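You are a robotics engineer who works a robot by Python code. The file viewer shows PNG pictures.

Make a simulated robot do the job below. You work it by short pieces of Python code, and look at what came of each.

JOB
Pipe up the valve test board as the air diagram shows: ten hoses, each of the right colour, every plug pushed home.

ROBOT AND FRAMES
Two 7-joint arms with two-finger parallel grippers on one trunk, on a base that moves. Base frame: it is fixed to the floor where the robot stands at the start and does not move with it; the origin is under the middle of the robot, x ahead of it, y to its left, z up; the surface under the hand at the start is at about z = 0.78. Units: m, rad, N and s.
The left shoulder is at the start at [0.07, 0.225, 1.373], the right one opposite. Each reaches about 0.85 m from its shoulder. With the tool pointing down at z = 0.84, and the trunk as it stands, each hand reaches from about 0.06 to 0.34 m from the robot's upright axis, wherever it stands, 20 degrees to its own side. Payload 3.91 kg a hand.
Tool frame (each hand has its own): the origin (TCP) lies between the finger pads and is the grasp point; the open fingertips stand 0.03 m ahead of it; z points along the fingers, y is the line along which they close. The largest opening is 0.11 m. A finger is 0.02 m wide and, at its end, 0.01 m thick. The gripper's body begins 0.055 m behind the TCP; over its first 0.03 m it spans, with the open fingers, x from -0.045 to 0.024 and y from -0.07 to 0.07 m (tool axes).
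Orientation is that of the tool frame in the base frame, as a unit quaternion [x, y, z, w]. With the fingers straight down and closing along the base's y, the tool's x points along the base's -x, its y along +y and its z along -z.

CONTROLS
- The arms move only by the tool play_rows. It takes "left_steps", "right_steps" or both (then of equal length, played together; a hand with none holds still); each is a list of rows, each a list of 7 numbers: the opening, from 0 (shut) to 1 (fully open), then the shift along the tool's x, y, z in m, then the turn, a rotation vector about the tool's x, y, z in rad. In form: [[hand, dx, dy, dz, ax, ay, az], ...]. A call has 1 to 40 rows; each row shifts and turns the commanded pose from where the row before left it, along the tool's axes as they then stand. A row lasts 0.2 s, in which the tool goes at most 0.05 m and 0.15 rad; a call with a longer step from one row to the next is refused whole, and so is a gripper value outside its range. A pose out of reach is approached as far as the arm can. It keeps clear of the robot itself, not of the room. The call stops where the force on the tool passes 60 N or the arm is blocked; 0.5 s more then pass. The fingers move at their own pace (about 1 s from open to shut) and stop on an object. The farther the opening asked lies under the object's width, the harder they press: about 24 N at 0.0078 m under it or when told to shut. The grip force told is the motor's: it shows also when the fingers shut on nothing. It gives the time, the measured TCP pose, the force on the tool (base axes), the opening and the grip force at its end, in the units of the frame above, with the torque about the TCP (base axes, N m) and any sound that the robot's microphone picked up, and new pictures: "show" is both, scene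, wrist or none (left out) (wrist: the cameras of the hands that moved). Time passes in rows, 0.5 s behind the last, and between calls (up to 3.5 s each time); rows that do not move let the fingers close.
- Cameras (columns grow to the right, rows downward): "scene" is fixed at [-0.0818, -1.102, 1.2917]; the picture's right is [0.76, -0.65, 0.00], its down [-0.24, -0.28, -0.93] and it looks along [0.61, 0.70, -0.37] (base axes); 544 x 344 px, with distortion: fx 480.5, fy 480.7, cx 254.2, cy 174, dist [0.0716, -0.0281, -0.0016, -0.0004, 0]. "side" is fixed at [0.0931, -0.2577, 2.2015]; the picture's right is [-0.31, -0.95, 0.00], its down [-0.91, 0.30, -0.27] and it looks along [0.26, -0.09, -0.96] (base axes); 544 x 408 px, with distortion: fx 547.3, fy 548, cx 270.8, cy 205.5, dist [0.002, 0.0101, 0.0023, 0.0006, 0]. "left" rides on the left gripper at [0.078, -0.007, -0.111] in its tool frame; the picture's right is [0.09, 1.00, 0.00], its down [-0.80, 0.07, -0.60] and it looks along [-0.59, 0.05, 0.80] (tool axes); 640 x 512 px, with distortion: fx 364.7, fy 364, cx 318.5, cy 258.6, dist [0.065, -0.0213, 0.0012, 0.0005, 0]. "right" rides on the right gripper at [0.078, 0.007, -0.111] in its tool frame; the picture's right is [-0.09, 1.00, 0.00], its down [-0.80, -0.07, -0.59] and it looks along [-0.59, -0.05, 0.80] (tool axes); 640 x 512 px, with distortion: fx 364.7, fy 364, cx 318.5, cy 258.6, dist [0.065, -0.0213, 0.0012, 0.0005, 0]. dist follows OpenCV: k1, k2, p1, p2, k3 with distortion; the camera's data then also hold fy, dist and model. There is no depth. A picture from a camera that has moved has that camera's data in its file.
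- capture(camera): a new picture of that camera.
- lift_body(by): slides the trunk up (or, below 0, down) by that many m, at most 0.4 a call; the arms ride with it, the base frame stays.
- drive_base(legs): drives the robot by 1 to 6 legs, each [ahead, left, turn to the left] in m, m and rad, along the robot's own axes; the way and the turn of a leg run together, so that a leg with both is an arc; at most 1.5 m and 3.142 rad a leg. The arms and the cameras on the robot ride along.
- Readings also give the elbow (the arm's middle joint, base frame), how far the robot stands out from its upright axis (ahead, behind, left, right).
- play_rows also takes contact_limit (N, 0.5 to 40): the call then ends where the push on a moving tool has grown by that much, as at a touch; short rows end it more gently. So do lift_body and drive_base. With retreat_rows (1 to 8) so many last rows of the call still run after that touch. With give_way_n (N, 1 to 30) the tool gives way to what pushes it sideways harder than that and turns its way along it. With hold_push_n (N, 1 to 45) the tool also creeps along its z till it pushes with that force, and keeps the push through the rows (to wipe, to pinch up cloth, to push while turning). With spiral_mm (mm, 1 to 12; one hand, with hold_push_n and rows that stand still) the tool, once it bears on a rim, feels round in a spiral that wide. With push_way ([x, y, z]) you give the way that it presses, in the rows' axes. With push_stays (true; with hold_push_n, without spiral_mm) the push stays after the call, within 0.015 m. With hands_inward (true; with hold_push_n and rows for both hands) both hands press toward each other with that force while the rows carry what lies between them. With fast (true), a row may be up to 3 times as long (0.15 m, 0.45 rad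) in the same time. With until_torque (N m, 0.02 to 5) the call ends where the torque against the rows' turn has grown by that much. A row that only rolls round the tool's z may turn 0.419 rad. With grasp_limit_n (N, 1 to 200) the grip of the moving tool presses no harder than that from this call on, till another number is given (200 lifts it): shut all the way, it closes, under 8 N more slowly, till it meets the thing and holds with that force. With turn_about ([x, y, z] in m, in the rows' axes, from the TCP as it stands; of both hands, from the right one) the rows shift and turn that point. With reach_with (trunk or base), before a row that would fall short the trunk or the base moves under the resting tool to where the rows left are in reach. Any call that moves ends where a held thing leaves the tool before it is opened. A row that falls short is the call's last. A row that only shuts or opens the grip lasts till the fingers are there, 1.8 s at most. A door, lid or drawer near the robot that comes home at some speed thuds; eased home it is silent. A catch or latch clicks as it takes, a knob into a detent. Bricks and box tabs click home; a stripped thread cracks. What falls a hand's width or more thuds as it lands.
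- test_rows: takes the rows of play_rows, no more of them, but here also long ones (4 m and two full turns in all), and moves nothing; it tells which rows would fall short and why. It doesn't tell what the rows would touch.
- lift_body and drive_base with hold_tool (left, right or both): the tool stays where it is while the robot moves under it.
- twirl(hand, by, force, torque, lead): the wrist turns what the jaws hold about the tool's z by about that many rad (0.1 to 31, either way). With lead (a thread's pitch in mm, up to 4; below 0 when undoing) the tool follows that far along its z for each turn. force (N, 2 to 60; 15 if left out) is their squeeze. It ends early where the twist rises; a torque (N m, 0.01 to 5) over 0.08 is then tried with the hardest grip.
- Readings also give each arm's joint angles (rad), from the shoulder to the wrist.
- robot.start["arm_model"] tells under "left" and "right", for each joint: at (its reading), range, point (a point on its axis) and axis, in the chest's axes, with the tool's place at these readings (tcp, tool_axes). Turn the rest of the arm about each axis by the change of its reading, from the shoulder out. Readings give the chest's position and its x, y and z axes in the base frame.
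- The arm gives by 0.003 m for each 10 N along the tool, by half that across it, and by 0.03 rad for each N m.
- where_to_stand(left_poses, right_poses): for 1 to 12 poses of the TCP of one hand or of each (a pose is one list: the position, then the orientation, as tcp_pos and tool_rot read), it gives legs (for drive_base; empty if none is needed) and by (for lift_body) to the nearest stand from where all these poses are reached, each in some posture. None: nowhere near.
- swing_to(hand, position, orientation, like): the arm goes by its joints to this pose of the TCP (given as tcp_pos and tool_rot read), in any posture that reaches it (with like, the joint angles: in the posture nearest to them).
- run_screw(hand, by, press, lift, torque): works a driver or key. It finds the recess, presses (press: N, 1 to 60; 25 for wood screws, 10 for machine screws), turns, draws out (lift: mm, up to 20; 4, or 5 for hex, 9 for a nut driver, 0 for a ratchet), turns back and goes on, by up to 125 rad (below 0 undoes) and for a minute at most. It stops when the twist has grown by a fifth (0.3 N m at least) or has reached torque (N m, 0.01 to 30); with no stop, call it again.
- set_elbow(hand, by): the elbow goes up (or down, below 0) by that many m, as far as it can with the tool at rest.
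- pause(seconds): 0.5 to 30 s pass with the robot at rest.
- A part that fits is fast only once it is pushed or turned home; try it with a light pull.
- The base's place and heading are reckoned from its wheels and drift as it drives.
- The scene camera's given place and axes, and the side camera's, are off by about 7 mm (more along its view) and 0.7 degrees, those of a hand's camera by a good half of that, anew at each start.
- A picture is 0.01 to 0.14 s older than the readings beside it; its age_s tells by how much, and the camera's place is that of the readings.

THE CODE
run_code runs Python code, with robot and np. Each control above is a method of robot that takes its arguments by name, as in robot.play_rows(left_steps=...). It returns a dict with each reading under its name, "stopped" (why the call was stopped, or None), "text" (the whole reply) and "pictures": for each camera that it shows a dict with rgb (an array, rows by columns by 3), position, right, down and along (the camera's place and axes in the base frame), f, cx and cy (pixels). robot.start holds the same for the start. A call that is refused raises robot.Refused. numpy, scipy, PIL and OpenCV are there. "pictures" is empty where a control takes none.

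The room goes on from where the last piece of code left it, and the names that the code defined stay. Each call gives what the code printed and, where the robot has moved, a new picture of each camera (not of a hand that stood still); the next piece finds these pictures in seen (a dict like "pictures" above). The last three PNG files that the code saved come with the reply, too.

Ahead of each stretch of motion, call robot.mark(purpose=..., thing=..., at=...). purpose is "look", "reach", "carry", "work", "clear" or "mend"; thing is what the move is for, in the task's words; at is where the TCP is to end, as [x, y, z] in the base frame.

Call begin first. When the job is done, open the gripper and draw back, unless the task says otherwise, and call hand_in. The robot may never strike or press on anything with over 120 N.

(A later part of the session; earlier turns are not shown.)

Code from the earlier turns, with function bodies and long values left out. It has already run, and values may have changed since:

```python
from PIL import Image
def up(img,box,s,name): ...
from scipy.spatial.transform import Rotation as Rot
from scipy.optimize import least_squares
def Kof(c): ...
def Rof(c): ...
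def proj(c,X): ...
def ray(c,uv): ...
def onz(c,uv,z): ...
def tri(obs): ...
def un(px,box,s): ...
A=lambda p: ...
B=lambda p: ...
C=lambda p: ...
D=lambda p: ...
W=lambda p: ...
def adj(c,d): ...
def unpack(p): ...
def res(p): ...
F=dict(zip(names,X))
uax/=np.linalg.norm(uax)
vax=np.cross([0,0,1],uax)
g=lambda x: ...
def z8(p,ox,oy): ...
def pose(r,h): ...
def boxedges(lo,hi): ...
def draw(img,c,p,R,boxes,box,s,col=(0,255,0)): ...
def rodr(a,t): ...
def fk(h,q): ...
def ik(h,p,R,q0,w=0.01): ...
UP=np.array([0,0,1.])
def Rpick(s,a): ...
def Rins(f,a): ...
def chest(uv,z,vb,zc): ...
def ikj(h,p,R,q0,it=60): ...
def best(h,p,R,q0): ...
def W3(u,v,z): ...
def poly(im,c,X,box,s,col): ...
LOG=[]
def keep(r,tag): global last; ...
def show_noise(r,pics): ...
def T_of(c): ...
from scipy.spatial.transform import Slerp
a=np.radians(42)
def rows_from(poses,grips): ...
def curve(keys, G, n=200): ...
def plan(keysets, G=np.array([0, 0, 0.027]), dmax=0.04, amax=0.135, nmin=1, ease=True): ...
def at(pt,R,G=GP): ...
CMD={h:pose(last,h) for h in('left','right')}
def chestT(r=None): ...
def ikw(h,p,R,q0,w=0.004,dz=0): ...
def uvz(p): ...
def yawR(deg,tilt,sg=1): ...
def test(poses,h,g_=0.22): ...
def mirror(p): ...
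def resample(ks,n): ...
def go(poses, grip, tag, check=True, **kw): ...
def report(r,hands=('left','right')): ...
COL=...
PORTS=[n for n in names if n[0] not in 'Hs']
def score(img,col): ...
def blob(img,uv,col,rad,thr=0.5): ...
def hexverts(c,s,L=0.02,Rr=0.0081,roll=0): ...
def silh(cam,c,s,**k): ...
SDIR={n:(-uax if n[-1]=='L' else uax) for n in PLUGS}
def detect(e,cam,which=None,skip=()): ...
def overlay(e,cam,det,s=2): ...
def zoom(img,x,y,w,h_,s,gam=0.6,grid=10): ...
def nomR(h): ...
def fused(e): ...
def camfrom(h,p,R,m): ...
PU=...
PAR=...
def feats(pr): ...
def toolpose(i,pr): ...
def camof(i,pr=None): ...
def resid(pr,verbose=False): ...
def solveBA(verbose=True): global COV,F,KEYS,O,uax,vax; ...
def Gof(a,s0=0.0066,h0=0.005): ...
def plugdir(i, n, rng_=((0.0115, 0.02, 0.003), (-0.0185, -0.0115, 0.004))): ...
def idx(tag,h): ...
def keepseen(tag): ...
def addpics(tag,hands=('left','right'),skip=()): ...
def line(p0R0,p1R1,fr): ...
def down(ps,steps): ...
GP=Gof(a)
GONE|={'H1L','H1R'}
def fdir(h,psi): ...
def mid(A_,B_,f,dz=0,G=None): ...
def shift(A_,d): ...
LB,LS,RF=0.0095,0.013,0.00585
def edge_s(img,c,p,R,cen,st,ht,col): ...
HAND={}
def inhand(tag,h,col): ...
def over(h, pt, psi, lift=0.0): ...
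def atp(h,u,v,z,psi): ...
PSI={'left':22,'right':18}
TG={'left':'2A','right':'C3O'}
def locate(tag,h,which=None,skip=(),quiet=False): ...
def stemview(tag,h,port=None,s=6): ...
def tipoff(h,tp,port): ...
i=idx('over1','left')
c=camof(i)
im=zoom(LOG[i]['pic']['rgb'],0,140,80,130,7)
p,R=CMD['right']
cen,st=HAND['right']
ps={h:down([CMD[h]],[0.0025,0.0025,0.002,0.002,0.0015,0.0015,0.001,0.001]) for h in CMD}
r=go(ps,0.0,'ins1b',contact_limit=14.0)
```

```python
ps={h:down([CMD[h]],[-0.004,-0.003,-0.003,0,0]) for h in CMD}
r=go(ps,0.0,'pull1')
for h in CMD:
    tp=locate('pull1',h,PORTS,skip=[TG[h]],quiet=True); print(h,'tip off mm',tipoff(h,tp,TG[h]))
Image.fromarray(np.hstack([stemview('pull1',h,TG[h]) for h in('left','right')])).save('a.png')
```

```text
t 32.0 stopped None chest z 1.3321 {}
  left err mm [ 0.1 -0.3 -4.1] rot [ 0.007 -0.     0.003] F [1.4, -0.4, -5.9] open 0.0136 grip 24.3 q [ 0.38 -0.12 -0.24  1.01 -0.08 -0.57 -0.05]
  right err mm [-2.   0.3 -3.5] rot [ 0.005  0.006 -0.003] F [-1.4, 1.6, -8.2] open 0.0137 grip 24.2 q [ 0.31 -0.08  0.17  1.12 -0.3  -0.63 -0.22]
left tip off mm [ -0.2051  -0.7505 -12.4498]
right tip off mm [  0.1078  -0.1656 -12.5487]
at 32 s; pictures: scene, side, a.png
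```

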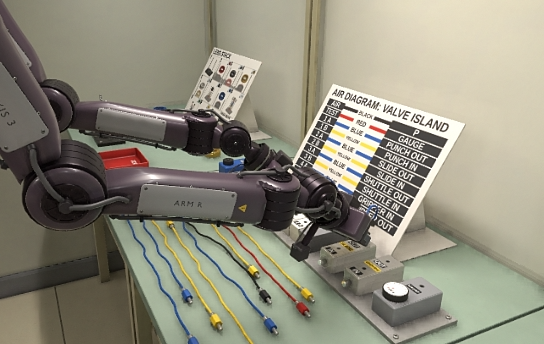

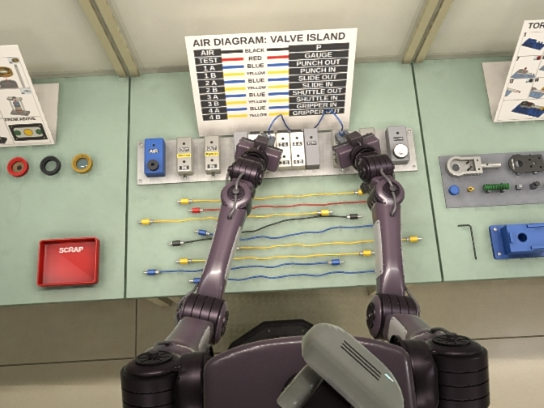

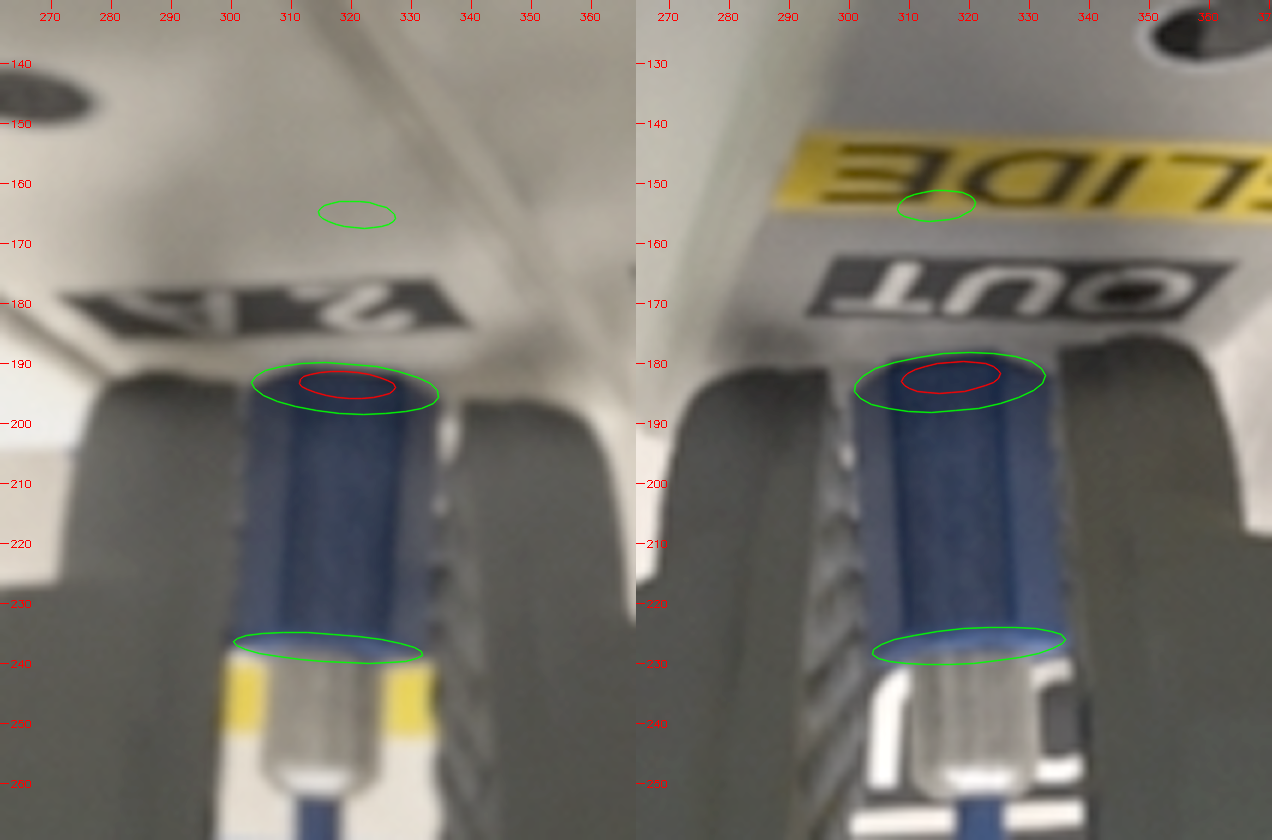

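```python
for i,e in enumerate(LOG):
    if e['tag'] in('over1',) and e['cam'] in CMD: e['use']=True; e['det'].pop(TG[e['cam']],None); e['det'].pop('TEST',None)
for k in [k for k in PAR if k[0]=='d' and not LOG[int(k[1:])].get('use')]: PAR.pop(k)
solveBA(False); print(PAR['board'],PAR['zp'],PAR['mL'],PAR['mR'])
USED={'2A','C3O'}; GONE|=USED
LB,LS=0.0097,0.0125
OPEN=0.18
def grasp(h,n,aa=None,dz=0.0,s0=0.0071,lat=0.0):
    aa=a if aa is None else aa
    return at(F[n]+UP*dz+vax*lat,Rpick(SDIR[n],aa),Gof(aa,s0,0.0053))
def ok(pl):
    t=robot.test_rows(**{h+'_steps':rows_from(ps,[OPEN]*(len(ps)-1)) for h,ps in pl.items()})['text']
    return 'fall short' not in t,t
def leave(hose,neutral,zc=0.90,back=0.045,hov=0.014,variants=None,aa=None,dry=False,lat=(0,0)):
    st={h:shift(CMD[h],UP*neutral) for h in CMD}
    for fr,rf,dz in variants or [(0.6,0.6,0.0),(0.6,0.5,0.0),(0.75,0.5,-0.02),(0.85,0.55,-0.04)]:
        K={}
        for h,e_,lt in(('left','L',lat[0]),('right','R',lat[1])):
            k1=shift(st[h],-st[h][1][:,2]*back+UP*0.01); k4=grasp(h,hose+e_,aa,hov,lat=lt); k3=grasp(h,hose+e_,aa,hov+0.025,lat=lt)
            R=Slerp([0,1],Rot.from_matrix([k1[1],k3[1]]))(rf).as_matrix(); pt=(k1[0]+k1[1]@GP)*(1-fr)+(k3[0]+k3[1]@GP)*fr; pt[2]=zc+dz
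            K[h]=[st[h],k1,at(pt,R,GP),k3,k4]
        pl=plan(K,GP,dmax=0.035); good,t=ok(pl)
        if good: break
        print((fr,rf,dz),t[:330])
    else: return None
    if dry: return pl
    return pl,st
def release(neutral):
    robot.mark(purpose='clear',thing='plugged hose',at=[float(x) for x in CMD['left'][0]-CMD['left'][1][:,2]*0.045])
res_=leave('H3',-0.003)
pl,st=res_; print(len(pl['left']))
def run_leave(pl,st,tag,thing):
    robot.mark(purpose='reach',thing=thing,at=[float(x) for x in pl['left'][-1][0]])
    ps={h:[CMD[h],st[h]]+pl[h] for h in pl}; n=len(ps['left'])-1
    return go(ps,[0.0]+[OPEN]*(n-1),tag,check=False)
r=run_leave(pl,st,'hov3','red hose, both plugs')
```

```text
[ 0.6481 -0.4461 -0.2645  0.8262] [0.787] [ 0.0009  0.0003  0.0031 -0.0007 -0.0074 -0.0002] [-0.0072 -0.0012  0.002  -0.0059  0.0049  0.0028]
18
t 39.1 stopped None chest z 1.3337 {}
  left err mm [-2.  -2.  -1.5] rot [-0.007 -0.002  0.004] F [0.2, -0.8, 0.9] open 0.0198 grip 0.1 q [ 1.15 -0.14 -2.29  0.51 -1.43 -0.17  0.9 ]
  right err mm [-0.3 -0.4  0.5] rot [ 0.    -0.003 -0.01 ] F [-0.6, 0.6, -0.2] open 0.0196 grip 0.1 q [ 0.53  0.25 -0.78  1.05 -0.53 -1.73 -0.49]
at 39 s; pictures: scene, right, left, side
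```

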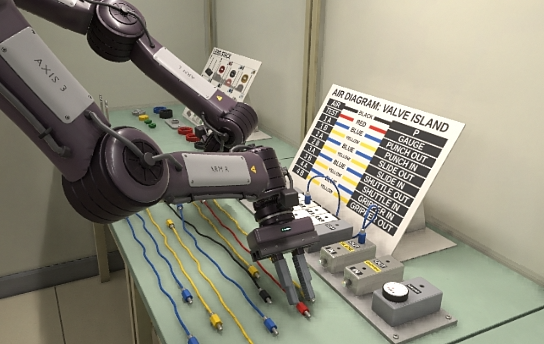

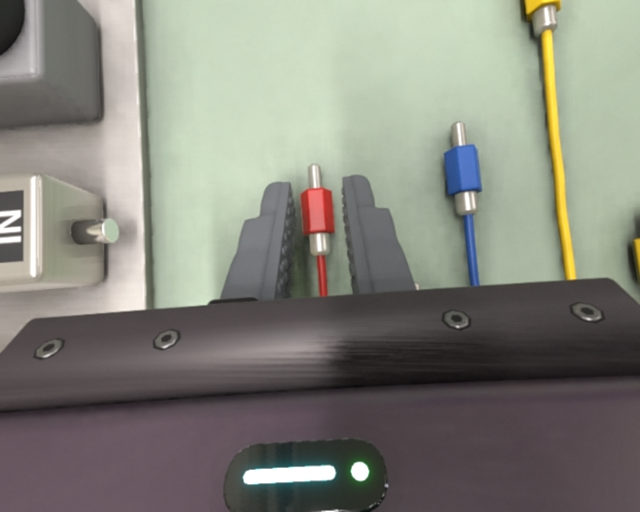

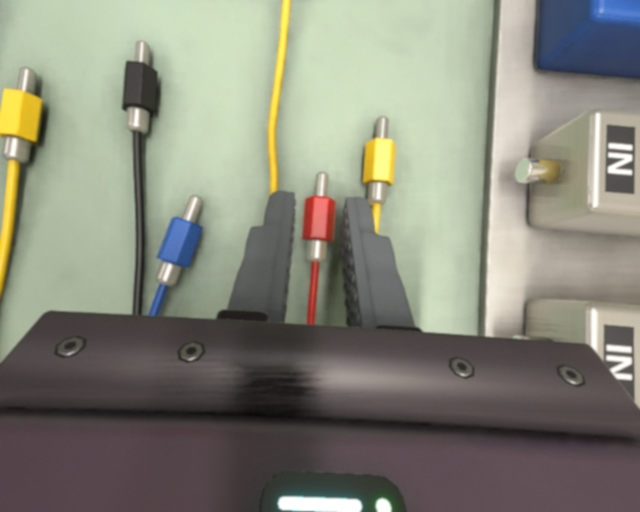

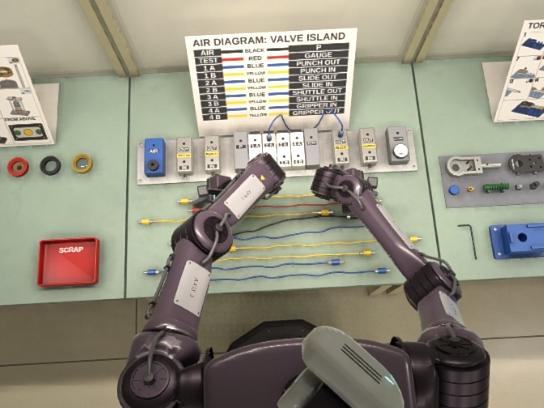

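```python
def refine(tag,h,n,dirn=True):
    tp=locate(tag,h,skip=[n],quiet=True); i=idx(tag,h); c=camof(i); img=LOG[i]['pic']['rgb']; old=F[n].copy(); col=COL[n[:-1]]
    for it in range(2):
        uv=proj(c,F[n])[0]; sc_=c['f']/((F[n]-c['position'])@Rof(c))[2]
        b=blob(img,uv,col,0.010*sc_); cen,ar=silh(c,F[n],SDIR[n])
        if b is None: print('no blob',n); break
        F[n]=onz(c,b[0]-(cen-uv),PAR['zp'][0])[0]
    # along the axis from the top face's edges
    s=SDIR[n]; Rw=np.c_[s,np.cross(UP,s),UP]
    e_=edge_s(img,c,F[n],Rw,np.zeros(3),np.array([1.,0,0]),np.array([0,0,1.]),col); F[n]=F[n]+s*np.mean(e_)
    d,ang,o=plugdir(i,n)
    print(h,n,'moved mm',(1000*(uvz(F[n])-uvz(old))).round(1),'area',b and round(b[1]/ar,2),'edge corr',round(1000*np.mean(e_),2),'len',round(e_[1]-e_[0],4),'dir',round(ang,1),'cmd-pose',(1000*(CMD[h][0]-tp[0])).round(1),'others',list(LOG[i]['det']))
    return tp,d
def pick(tag,hose,tag2,lat=(0,0),aa=None):
    ps={}
    for h,e_,lt in(('left','L',lat[0]),('right','R',lat[1])):
        n=hose+e_; g0=grasp(h,n,aa,-0.0002)
        ps[h]=[CMD[h],grasp(h,n,aa,0.009,lat=lt),grasp(h,n,aa,0.004,lat=lt),grasp(h,n,aa,0.0012,lat=lt),shift(g0,vax*lt),shift(g0,vax*lt),g0,g0,g0]
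    robot.mark(purpose='reach',thing=COL[hose]+' hose, both plugs',at=[float(x) for x in ps['left'][-1][0]])
    r=go(ps,[OPEN]*5+[0]*3,tag2)
    GONE.update({hose+'L',hose+'R'})
    for h in CMD:
        CMD[h]=locate(tag2,h,quiet=True); inhand(tag2,h,COL[hose])
    Image.fromarray(np.hstack([stemview(tag2,h) for h in('left','right')])).save('a.png')
    return r
for h,e_ in(('left','L'),('right','R')): CMD[h],_=refine('hov3',h,'H3'+e_)
```

```text
left H3L moved mm [0.7 0.1 0. ] area 1.04 edge corr -0.55 len 0.0206 dir 0.6 cmd-pose [ 1.5  1.  -0.4] others ['H2L', 'H6L']
right H3R moved mm [-0.7  0.2  0. ] area 1.02 edge corr -0.75 len 0.0208 dir -0.9 cmd-pose [ 1.2  0.4 -1.2] others ['H6R']
at 39 s; pictures: none, as the robot has not moved
```

```python
r=pick('hov3','H3','grip3',lat=(0.001,0))
```

```text
t 41.5 stopped None chest z 1.3332 {}
  left err mm [-0.1 -1.3 -0.8] rot [ 0.008 -0.003 -0.005] F [-0.2, -0.9, 2.6] open 0.0138 grip 24.4 q [ 1.04 -0.2  -2.17  0.27 -1.4  -0.3   0.74]
  right err mm [-0.   0.3 -1.4] rot [ 0.009 -0.002  0.007] F [-0.4, 0.6, 0.7] open 0.0133 grip 24.1 q [ 0.56  0.23 -0.83  0.98 -0.52 -1.67 -0.48]
left centre [-0.0008  0.      0.0305] len 0.0208 tilt 42.47 front margin mm 2.68 lower corner under axis mm 5.23
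right centre [-0.0002  0.      0.0294] len 0.0207 tilt 41.59 front margin mm 2.28 lower corner under axis mm 6.29
at 42 s; pictures: scene, right, left, side, a.png
```

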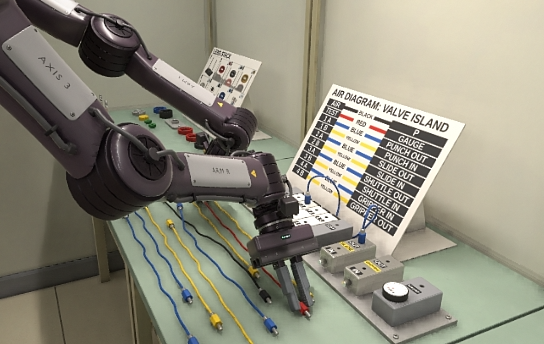

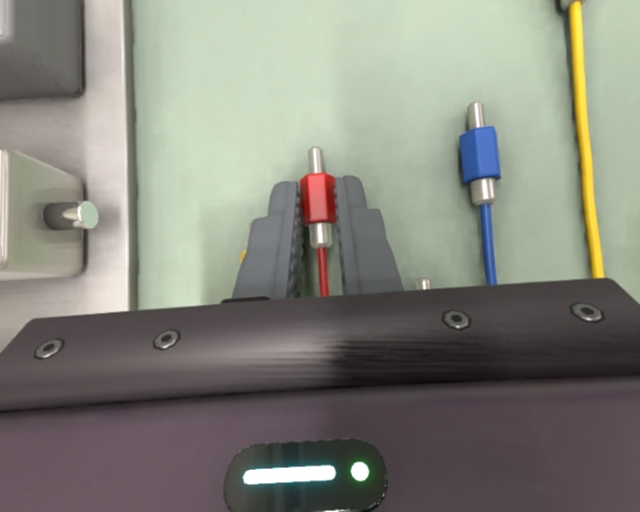

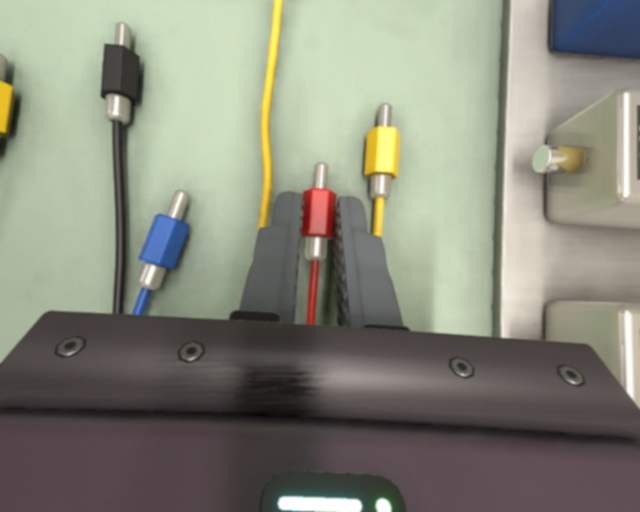

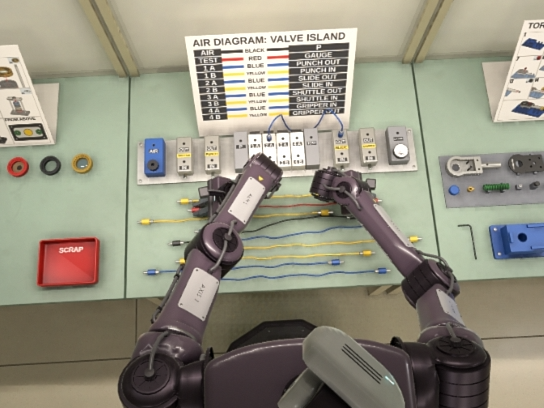

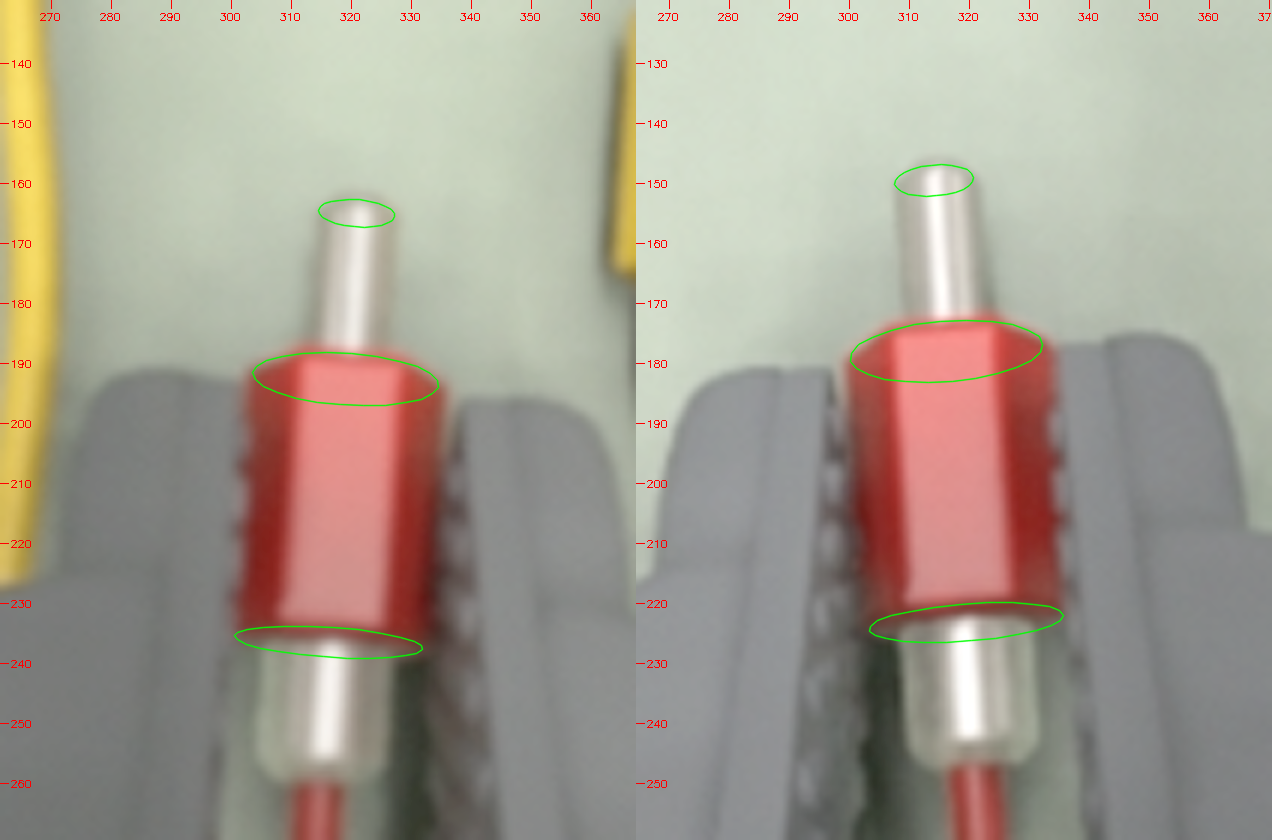

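```python
def carry(tg,psi,way,tag,thing,hov=0.004,run=True,variants=None):
    # way: list of ((uL,vL,zL),(uR,vR,zR)) for the upright plugs' centres
    global TG,PSI
    TG=dict(zip(('left','right'),tg)); PSI=dict(zip(('left','right'),psi))
    for fr,rf,dz in variants or [(0.35,0.4,0.02),(0.3,0.45,0.0),(0.25,0.55,0.0),(0.45,0.35,0.0),(0.2,0.3,0.0)]:
        K={}
        for j,(h,sg) in enumerate((('left',1),('right',-1))):
            ws=[atp(h,*w[j],PSI[h]) for w in way]; k1=shift(CMD[h],UP*0.028+sg*0.004*uax)
            R=Slerp([0,1],Rot.from_matrix([k1[1],ws[0][1]]))(rf).as_matrix(); pt=(k1[0]+k1[1]@GP)*(1-fr)+(ws[0][0]+ws[0][1]@GP)*fr+UP*dz
            K[h]=[CMD[h],k1,at(pt,R,GP)]+ws+[over(h,F[TG[h]],PSI[h],LS+hov+0.012),over(h,F[TG[h]],PSI[h],LS+hov)]
        p1=plan({h:K[h] for h in K},GP,dmax=0.028)
        good,t=ok(p1)
        if good: break
        print((fr,rf,dz),t[:400])
    else: return None
    print(len(p1['left']),'rows')
    if not run: return p1
    robot.mark(purpose='carry',thing=thing,at=[float(x) for x in K['left'][-1][0]])
    r=go(p1,0.0,tag,check=False); aim(tag); return r
def aim(tag):
    for h in CMD:
        CMD[h]=locate(tag,h,PORTS); print(h,TG[h],'tip off mm',tipoff(h,CMD[h],TG[h]).round(1),'axis',(CMD[h][1]@HAND[h][1]).round(3))
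    Image.fromarray(np.hstack([stemview(tag,h,TG[h]) for h in('left','right')])).save('a.png')
r=carry(('TEST','GAUGE'),(22,12),[((0.03,-0.06,0.95),(0.36,-0.06,0.95)),((0.055,0.035,0.945),(0.36,0.05,0.945)),((0.096,0.022,0.885),(0.335,0.055,0.88))],'over3','red hose to TEST and GAUGE')
```

```text
31 rows
t 48.4 stopped None chest z 1.3331 {}
  left err mm [-0.9  0.8 -1.1] rot [ 0.002 -0.001 -0.004] F [-0.2, -1.1, 0.0] open 0.0138 grip 24.2 q [ 1.09 -0.02 -1.82  0.76 -0.23 -0.42  1.72]
  right err mm [-0.2 -1.1 -0.6] rot [-0.006 -0.003 -0.   ] F [0.1, -0.1, -0.5] open 0.0133 grip 23.5 q [ 0.43 -0.07  0.65  1.08 -0.44 -0.76 -0.48]
left seen {'3A': (-0.1, 0.0), '3B': (0.1, -0.1), '4A': (-0.1, -0.0), '4B': (0.1, 0.1), 'C3I': (-0.1, -0.1), 'C4O': (0.1, 0.0)} d [ 0.7 -0.6  0.3 -0.5  0.   1.5]
left TEST tip off mm [-0.2 -0.9  2.8] axis [ 0.001  0.001 -1.   ]
right seen {'C4I': (0.0, 0.0)} d [-0.1 -0.2 -0.6 -0.4  0.   0.1]
right GAUGE tip off mm [ 1.4 -1.2  3.3] axis [ 0.002 -0.005 -1.   ]
at 49 s; pictures: scene, right, left, side, a.png
```

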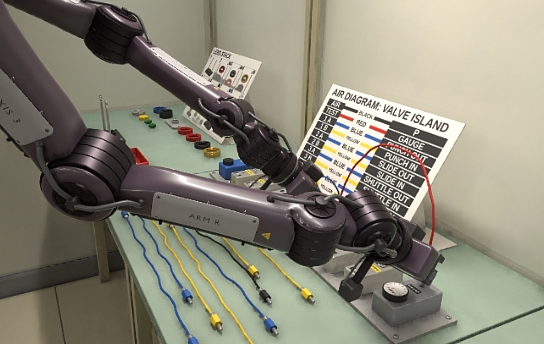

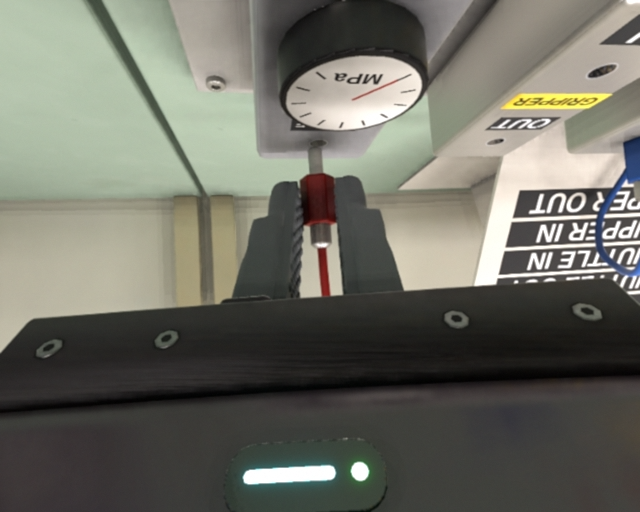

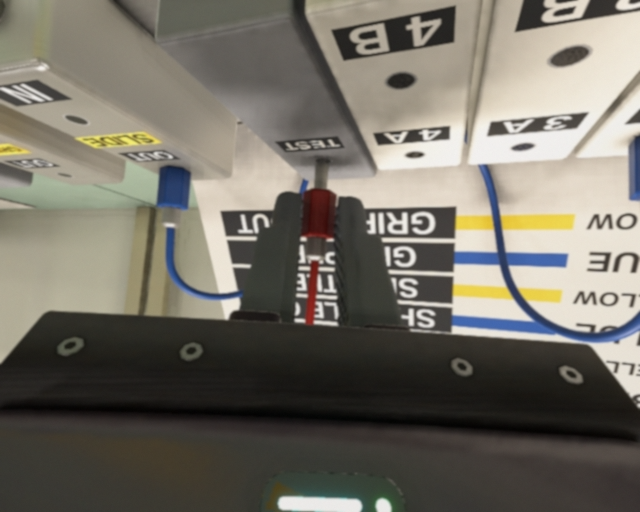

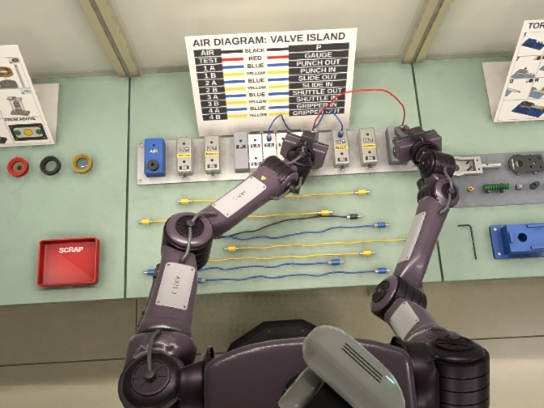

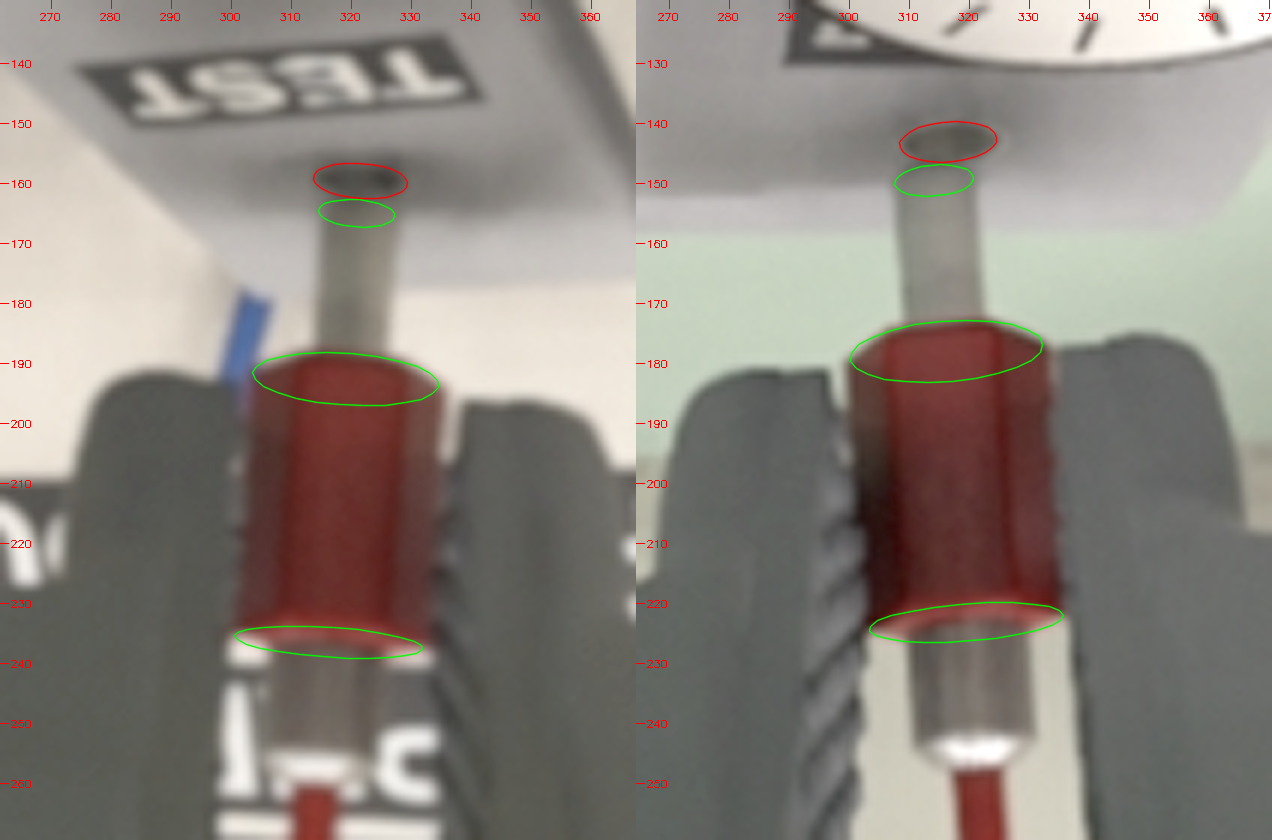

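```python
def insert(tag,hands=('left','right'),extra=0.006,lim=12.0):
    robot.mark(purpose='work',thing='plugs into '+' and '.join(LBL.get(TG[h],TG[h]) for h in hands),at=[float(x) for x in over(hands[0],F[TG[hands[0]]],PSI[hands[0]])[0]])
    ls=[LS+0.002,LS+0.0005,LS-0.0015,LS-0.004,LS-0.007,0.0025,0.0,-0.002,-0.004,-extra]
    ps={h:[CMD[h]]+[over(h,F[TG[h]],PSI[h],l) for l in ls] for h in hands}
    r=go(ps,0.0,tag,contact_limit=lim)
    for h in hands:
        tp=locate(tag,h,PORTS,skip=list(TG.values()),quiet=True); print(h,TG[h],'tip off mm',tipoff(h,tp,TG[h]).round(1))
    Image.fromarray(np.hstack([stemview(tag,h,TG[h]) for h in hands])).save('a.png')
    return r
LBL={'C1O':'SHUTTLE OUT','C1I':'SHUTTLE IN','C2O':'PUNCH OUT','C2I':'PUNCH IN','C3O':'SLIDE OUT','C3I':'SLIDE IN','C4O':'GRIPPER OUT','C4I':'GRIPPER IN'}
r=insert('ins3')
```

```text
t 51.4 stopped stopped in row 10 (right hand): the force on the tool changed by as much as was asked; the commanded pose now lies on the row's line, as far along as the tool got chest z 1.3329 {'heard': 'snap'}
  left err mm [ 1.1 -0.4  7.8] rot [-0.01   0.006  0.003] F [-1.9, -0.2, -2.4] open 0.0138 grip 23.5 q [ 1.05 -0.07 -1.81  0.66 -0.2  -0.38  1.7 ]
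  right err mm [ 1.4  0.3 11.2] rot [ 0.006 -0.005  0.003] F [-2.2, 2.5, 2.9] open 0.0133 grip 23.9 q [ 0.45 -0.05  0.65  1.01 -0.44 -0.72 -0.49]
left TEST tip off mm [  0.4   0.5 -11.2]
right GAUGE tip off mm [ 0.2  1.8 -7.6]
at 52 s; pictures: scene, right, left, side, a.png
```

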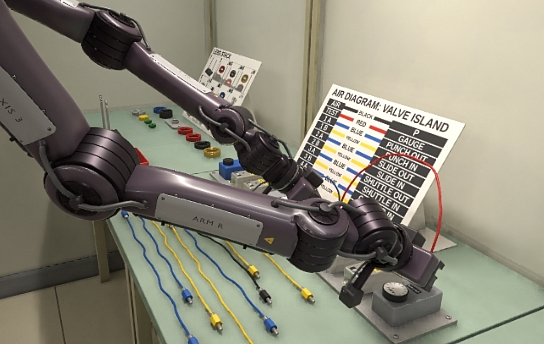

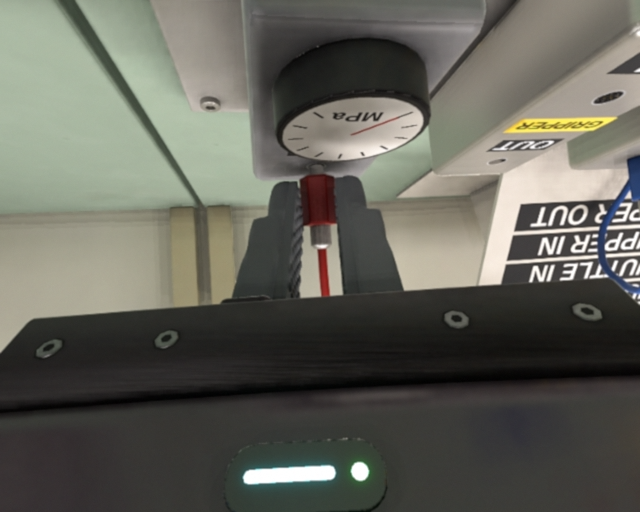

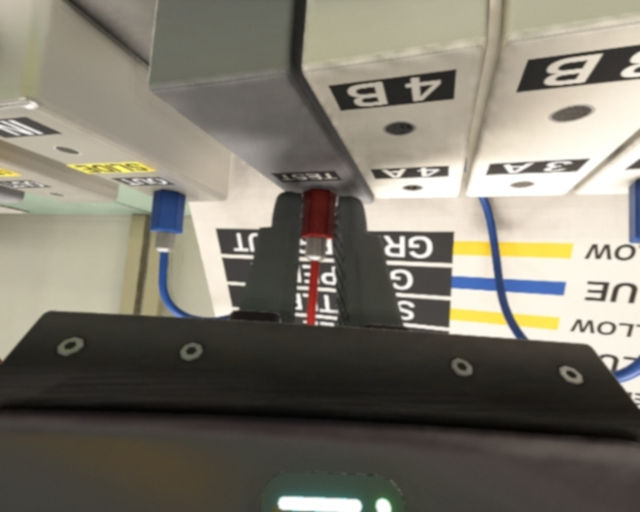

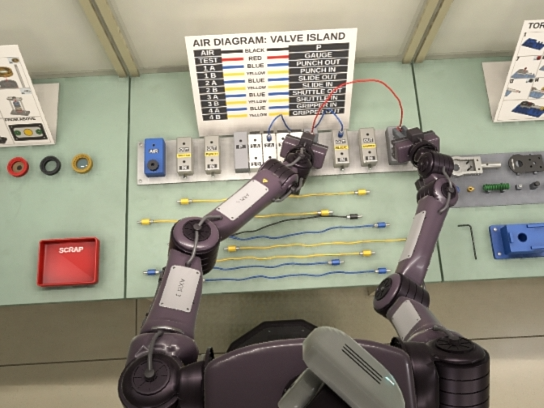

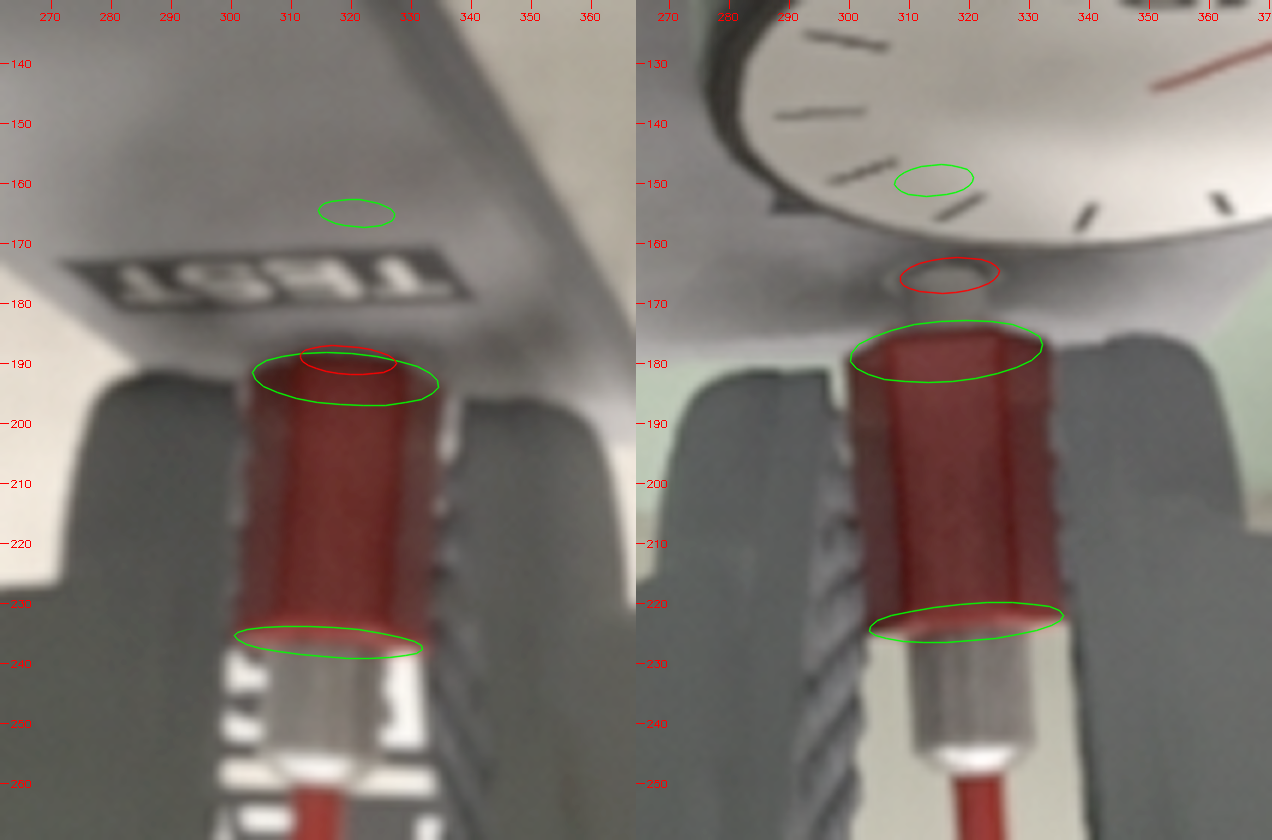

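```python
for h in CMD: CMD[h]=toolpose(idx('ins3',h),PAR)
ps={'left':down([CMD['left']],[0.001]*6+[0,0]),'right':down([CMD['right'],shift(CMD['right'],[-0.0011,0.0012,0])],[0.002,0.002,0.002,0.002,0.0015,0.0015,0.001])}
r=go(ps,0.0,'ins3b',contact_limit=16.0)
for h in CMD:
    tp=locate('ins3b',h,PORTS,skip=list(TG.values()),quiet=True); print(h,TG[h],'tip off mm',tipoff(h,tp,TG[h]).round(1))
Image.fromarray(np.hstack([stemview('ins3b',h,TG[h]) for h in CMD])).save('a.png')
```

```text
t 54.0 stopped stopped in row 8 (right hand): the force on the tool changed by as much as was asked; the commanded pose now lies on the row's line, as far along as the tool got chest z 1.333 {'heard': 'snap'}
  left err mm [ 1.4 -1.   6. ] rot [ 0.003 -0.009 -0.001] F [-3.2, 3.5, 3.6] open 0.0138 grip 24.1 q [ 1.05 -0.08 -1.81  0.65 -0.2  -0.38  1.69]
  right err mm [-0.1  0.1  9.2] rot [-0.002 -0.003 -0.005] F [0.1, -0.8, -3.0] open 0.0133 grip 23.8 q [ 0.44 -0.05  0.65  1.01 -0.44 -0.7  -0.49]
left TEST tip off mm [  0.8   1.7 -11.5]
right GAUGE tip off mm [  0.6   0.6 -11. ]
at 54 s; pictures: scene, right, side, a.png
```

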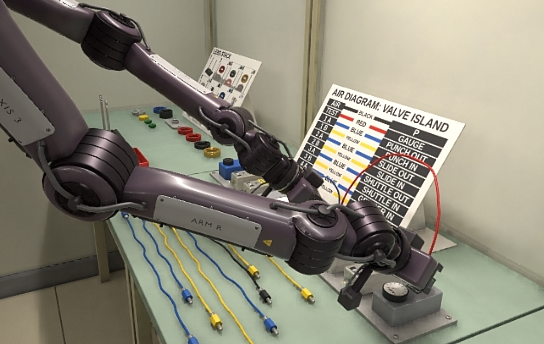

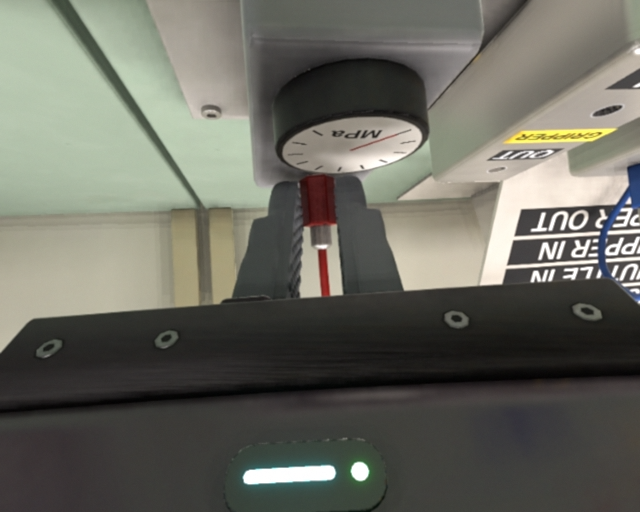

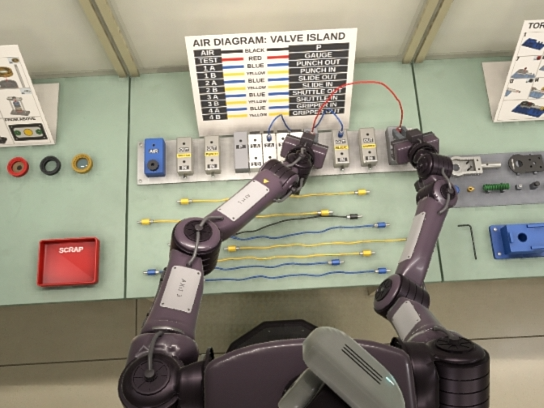

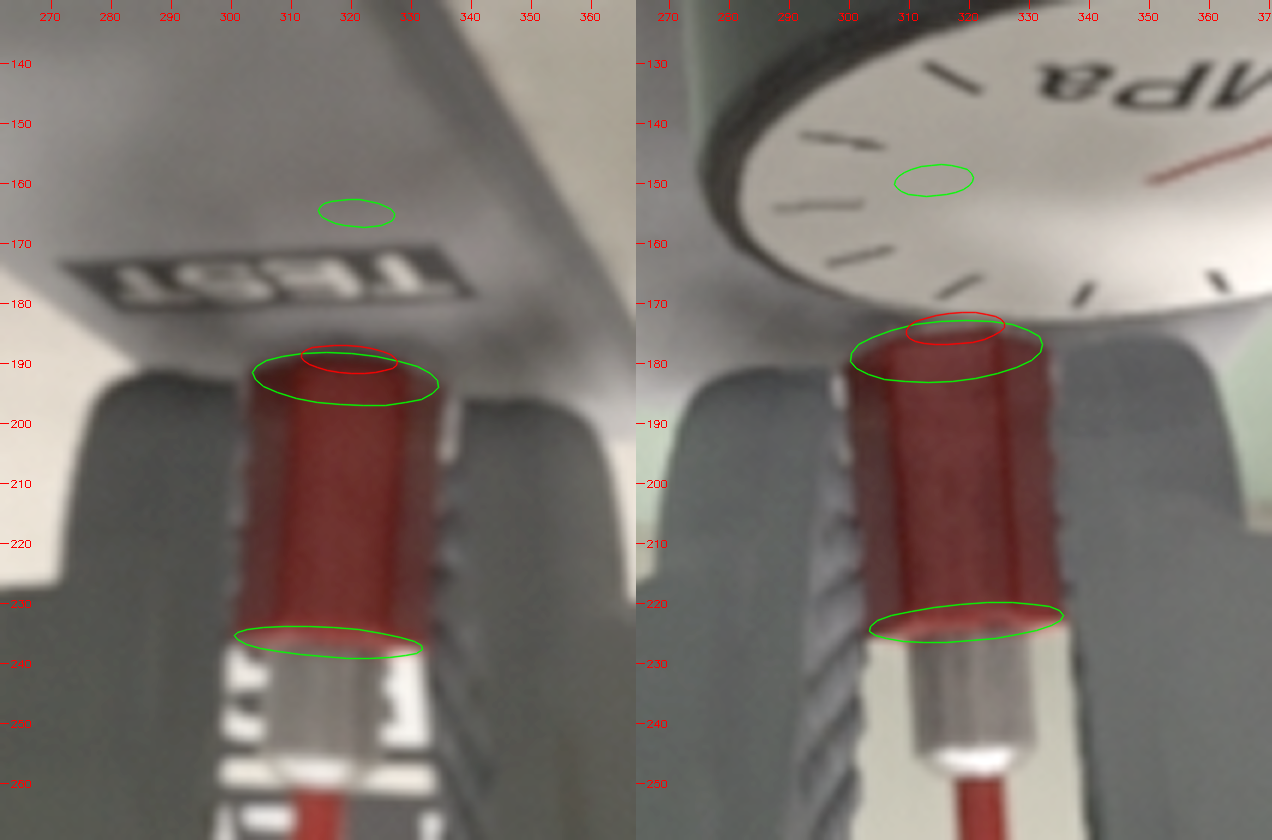

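```python
for h in CMD: CMD[h]=toolpose(idx('ins3b',h),PAR)
ps={'left':down([CMD['left'],shift(CMD['left'],[-0.0013,0.0014,-0.002])],[0.002,0.002,0]),'right':down([CMD['right']],[0.004,0.003,0.003,0])}
r=go(ps,0.0,'ins3c')
for h in CMD:
    tp=locate('ins3c',h,PORTS,skip=list(TG.values()),quiet=True); print(h,TG[h],'tip off mm',tipoff(h,tp,TG[h]).round(1))
Image.fromarray(np.hstack([stemview('ins3c',h,TG[h]) for h in CMD])).save('a.png')
```

```text
t 55.0 stopped None chest z 1.3332 {}
  left err mm [ 1.5 -1.2  5.9] rot [-0.012 -0.016  0.001] F [0.3, -0.1, 8.8] open 0.0138 grip 24.5 q [ 1.04 -0.08 -1.81  0.63 -0.17 -0.38  1.68]
  right err mm [0.7 1.7 8. ] rot [-0.007 -0.005  0.   ] F [-1.3, 1.1, 11.9] open 0.0133 grip 24.3 q [ 0.45 -0.04  0.64  0.98 -0.43 -0.68 -0.49]
left TEST tip off mm [  0.8   1.8 -11.5]
right GAUGE tip off mm [ -0.3   1.2 -12.5]
at 55 s; pictures: scene, side, a.png
```

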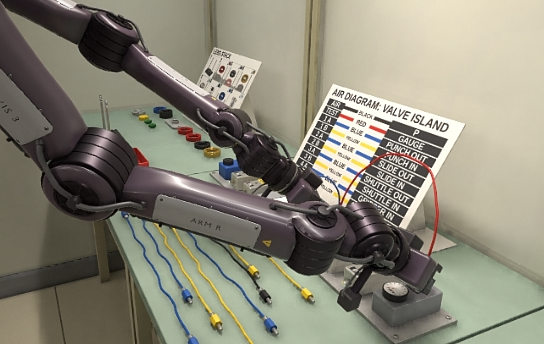

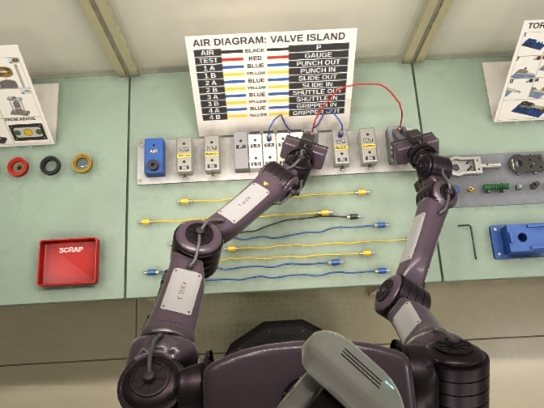

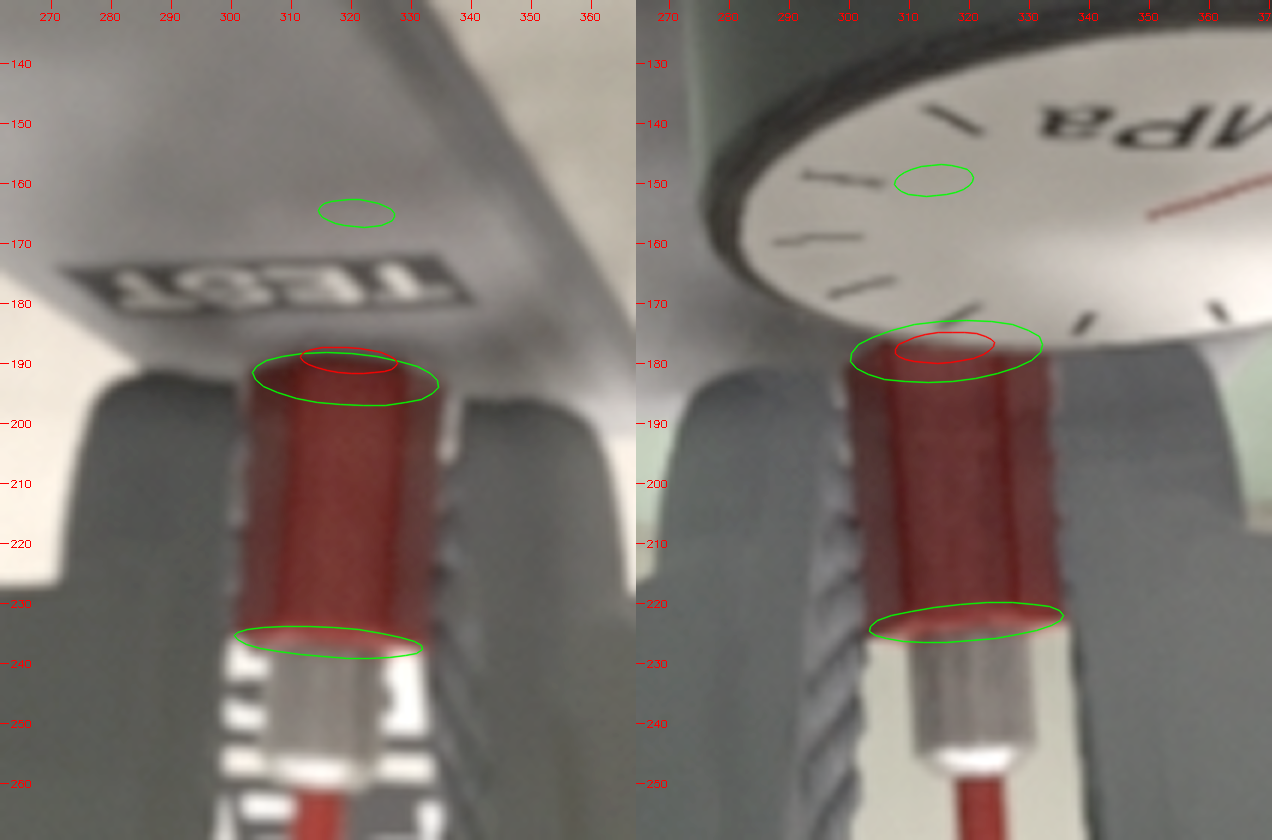

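```python
ps={'left':down([CMD['left']],[0.0025,0.0025,0,0]),'right':down([CMD['right']],[-0.004,-0.0035,0,0])}
r=go(ps,0.0,'ins3d')
for h in CMD:
    tp=locate('ins3d',h,PORTS,skip=list(TG.values())); print(h,TG[h],'tip off mm',tipoff(h,tp,TG[h]).round(1))
Image.fromarray(np.hstack([stemview('ins3d',h,TG[h]) for h in CMD])).save('a.png')
def plugmodel(im,c,port,box,s,gap=0.0):
    th=np.linspace(0,2*np.pi,25); ring=np.outer(np.cos(th),uax)+np.outer(np.sin(th),vax)
    for z,rr in((gap,0.0065),(gap+2*LB,0.0065),(gap+2*LB+0.0098,0.0042)): poly(im,c,F[port]+UP*z+rr*ring,box,s,(0,255,0))
def plugview(tag,h,port,s=7,w=70,hh=100):
    i=idx(tag,h); c=camof(i); uv=proj(c,F[port]+UP*0.015)[0]; x0=int(np.clip(uv[0]-w/2,0,640-w)); y0=int(np.clip(uv[1]-hh/2,0,512-hh))
    im=zoom(LOG[i]['pic']['rgb'],x0,y0,w,hh,s,gam=0.7); plugmodel(im,c,port,(x0,y0),s); return im
Image.fromarray(np.hstack([plugview('ins3d','left','C3O',5),plugview('ins3d','left','TEST',5),plugview('ins1b','left','2A',5),plugview('ins3d','right','GAUGE',5)])).save('b.png')
```

```text
t 56.3 stopped None chest z 1.3325 {}
  left err mm [ 1.3 -3.2  7.9] rot [-0.013 -0.017  0.003] F [-4.3, 5.2, 18.7] open 0.0138 grip 24.1 q [ 1.03 -0.09 -1.81  0.62 -0.16 -0.37  1.68]
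  right err mm [0.2 2.  0.9] rot [-0.005  0.008 -0.003] F [2.7, -3.5, -2.4] open 0.0133 grip 23.9 q [ 0.44 -0.04  0.63  1.   -0.42 -0.7  -0.49]
left seen {'3B': (0.1, -0.1), '4B': (-0.2, 0.2), 'C3I': (0.1, -0.1)} d [-0.1  0.6 -0.5 -1.4  0.2 -1.1]
left TEST tip off mm [  1.1   2.7 -14.3]
right seen {'C4I': (0.0, -0.0)} d [ 0.3 -0.5  0.1  0.  -0.1 -0.2]
right GAUGE tip off mm [ -0.   -0.1 -12.3]
at 56 s; pictures: scene, side, a.png, b.png
```

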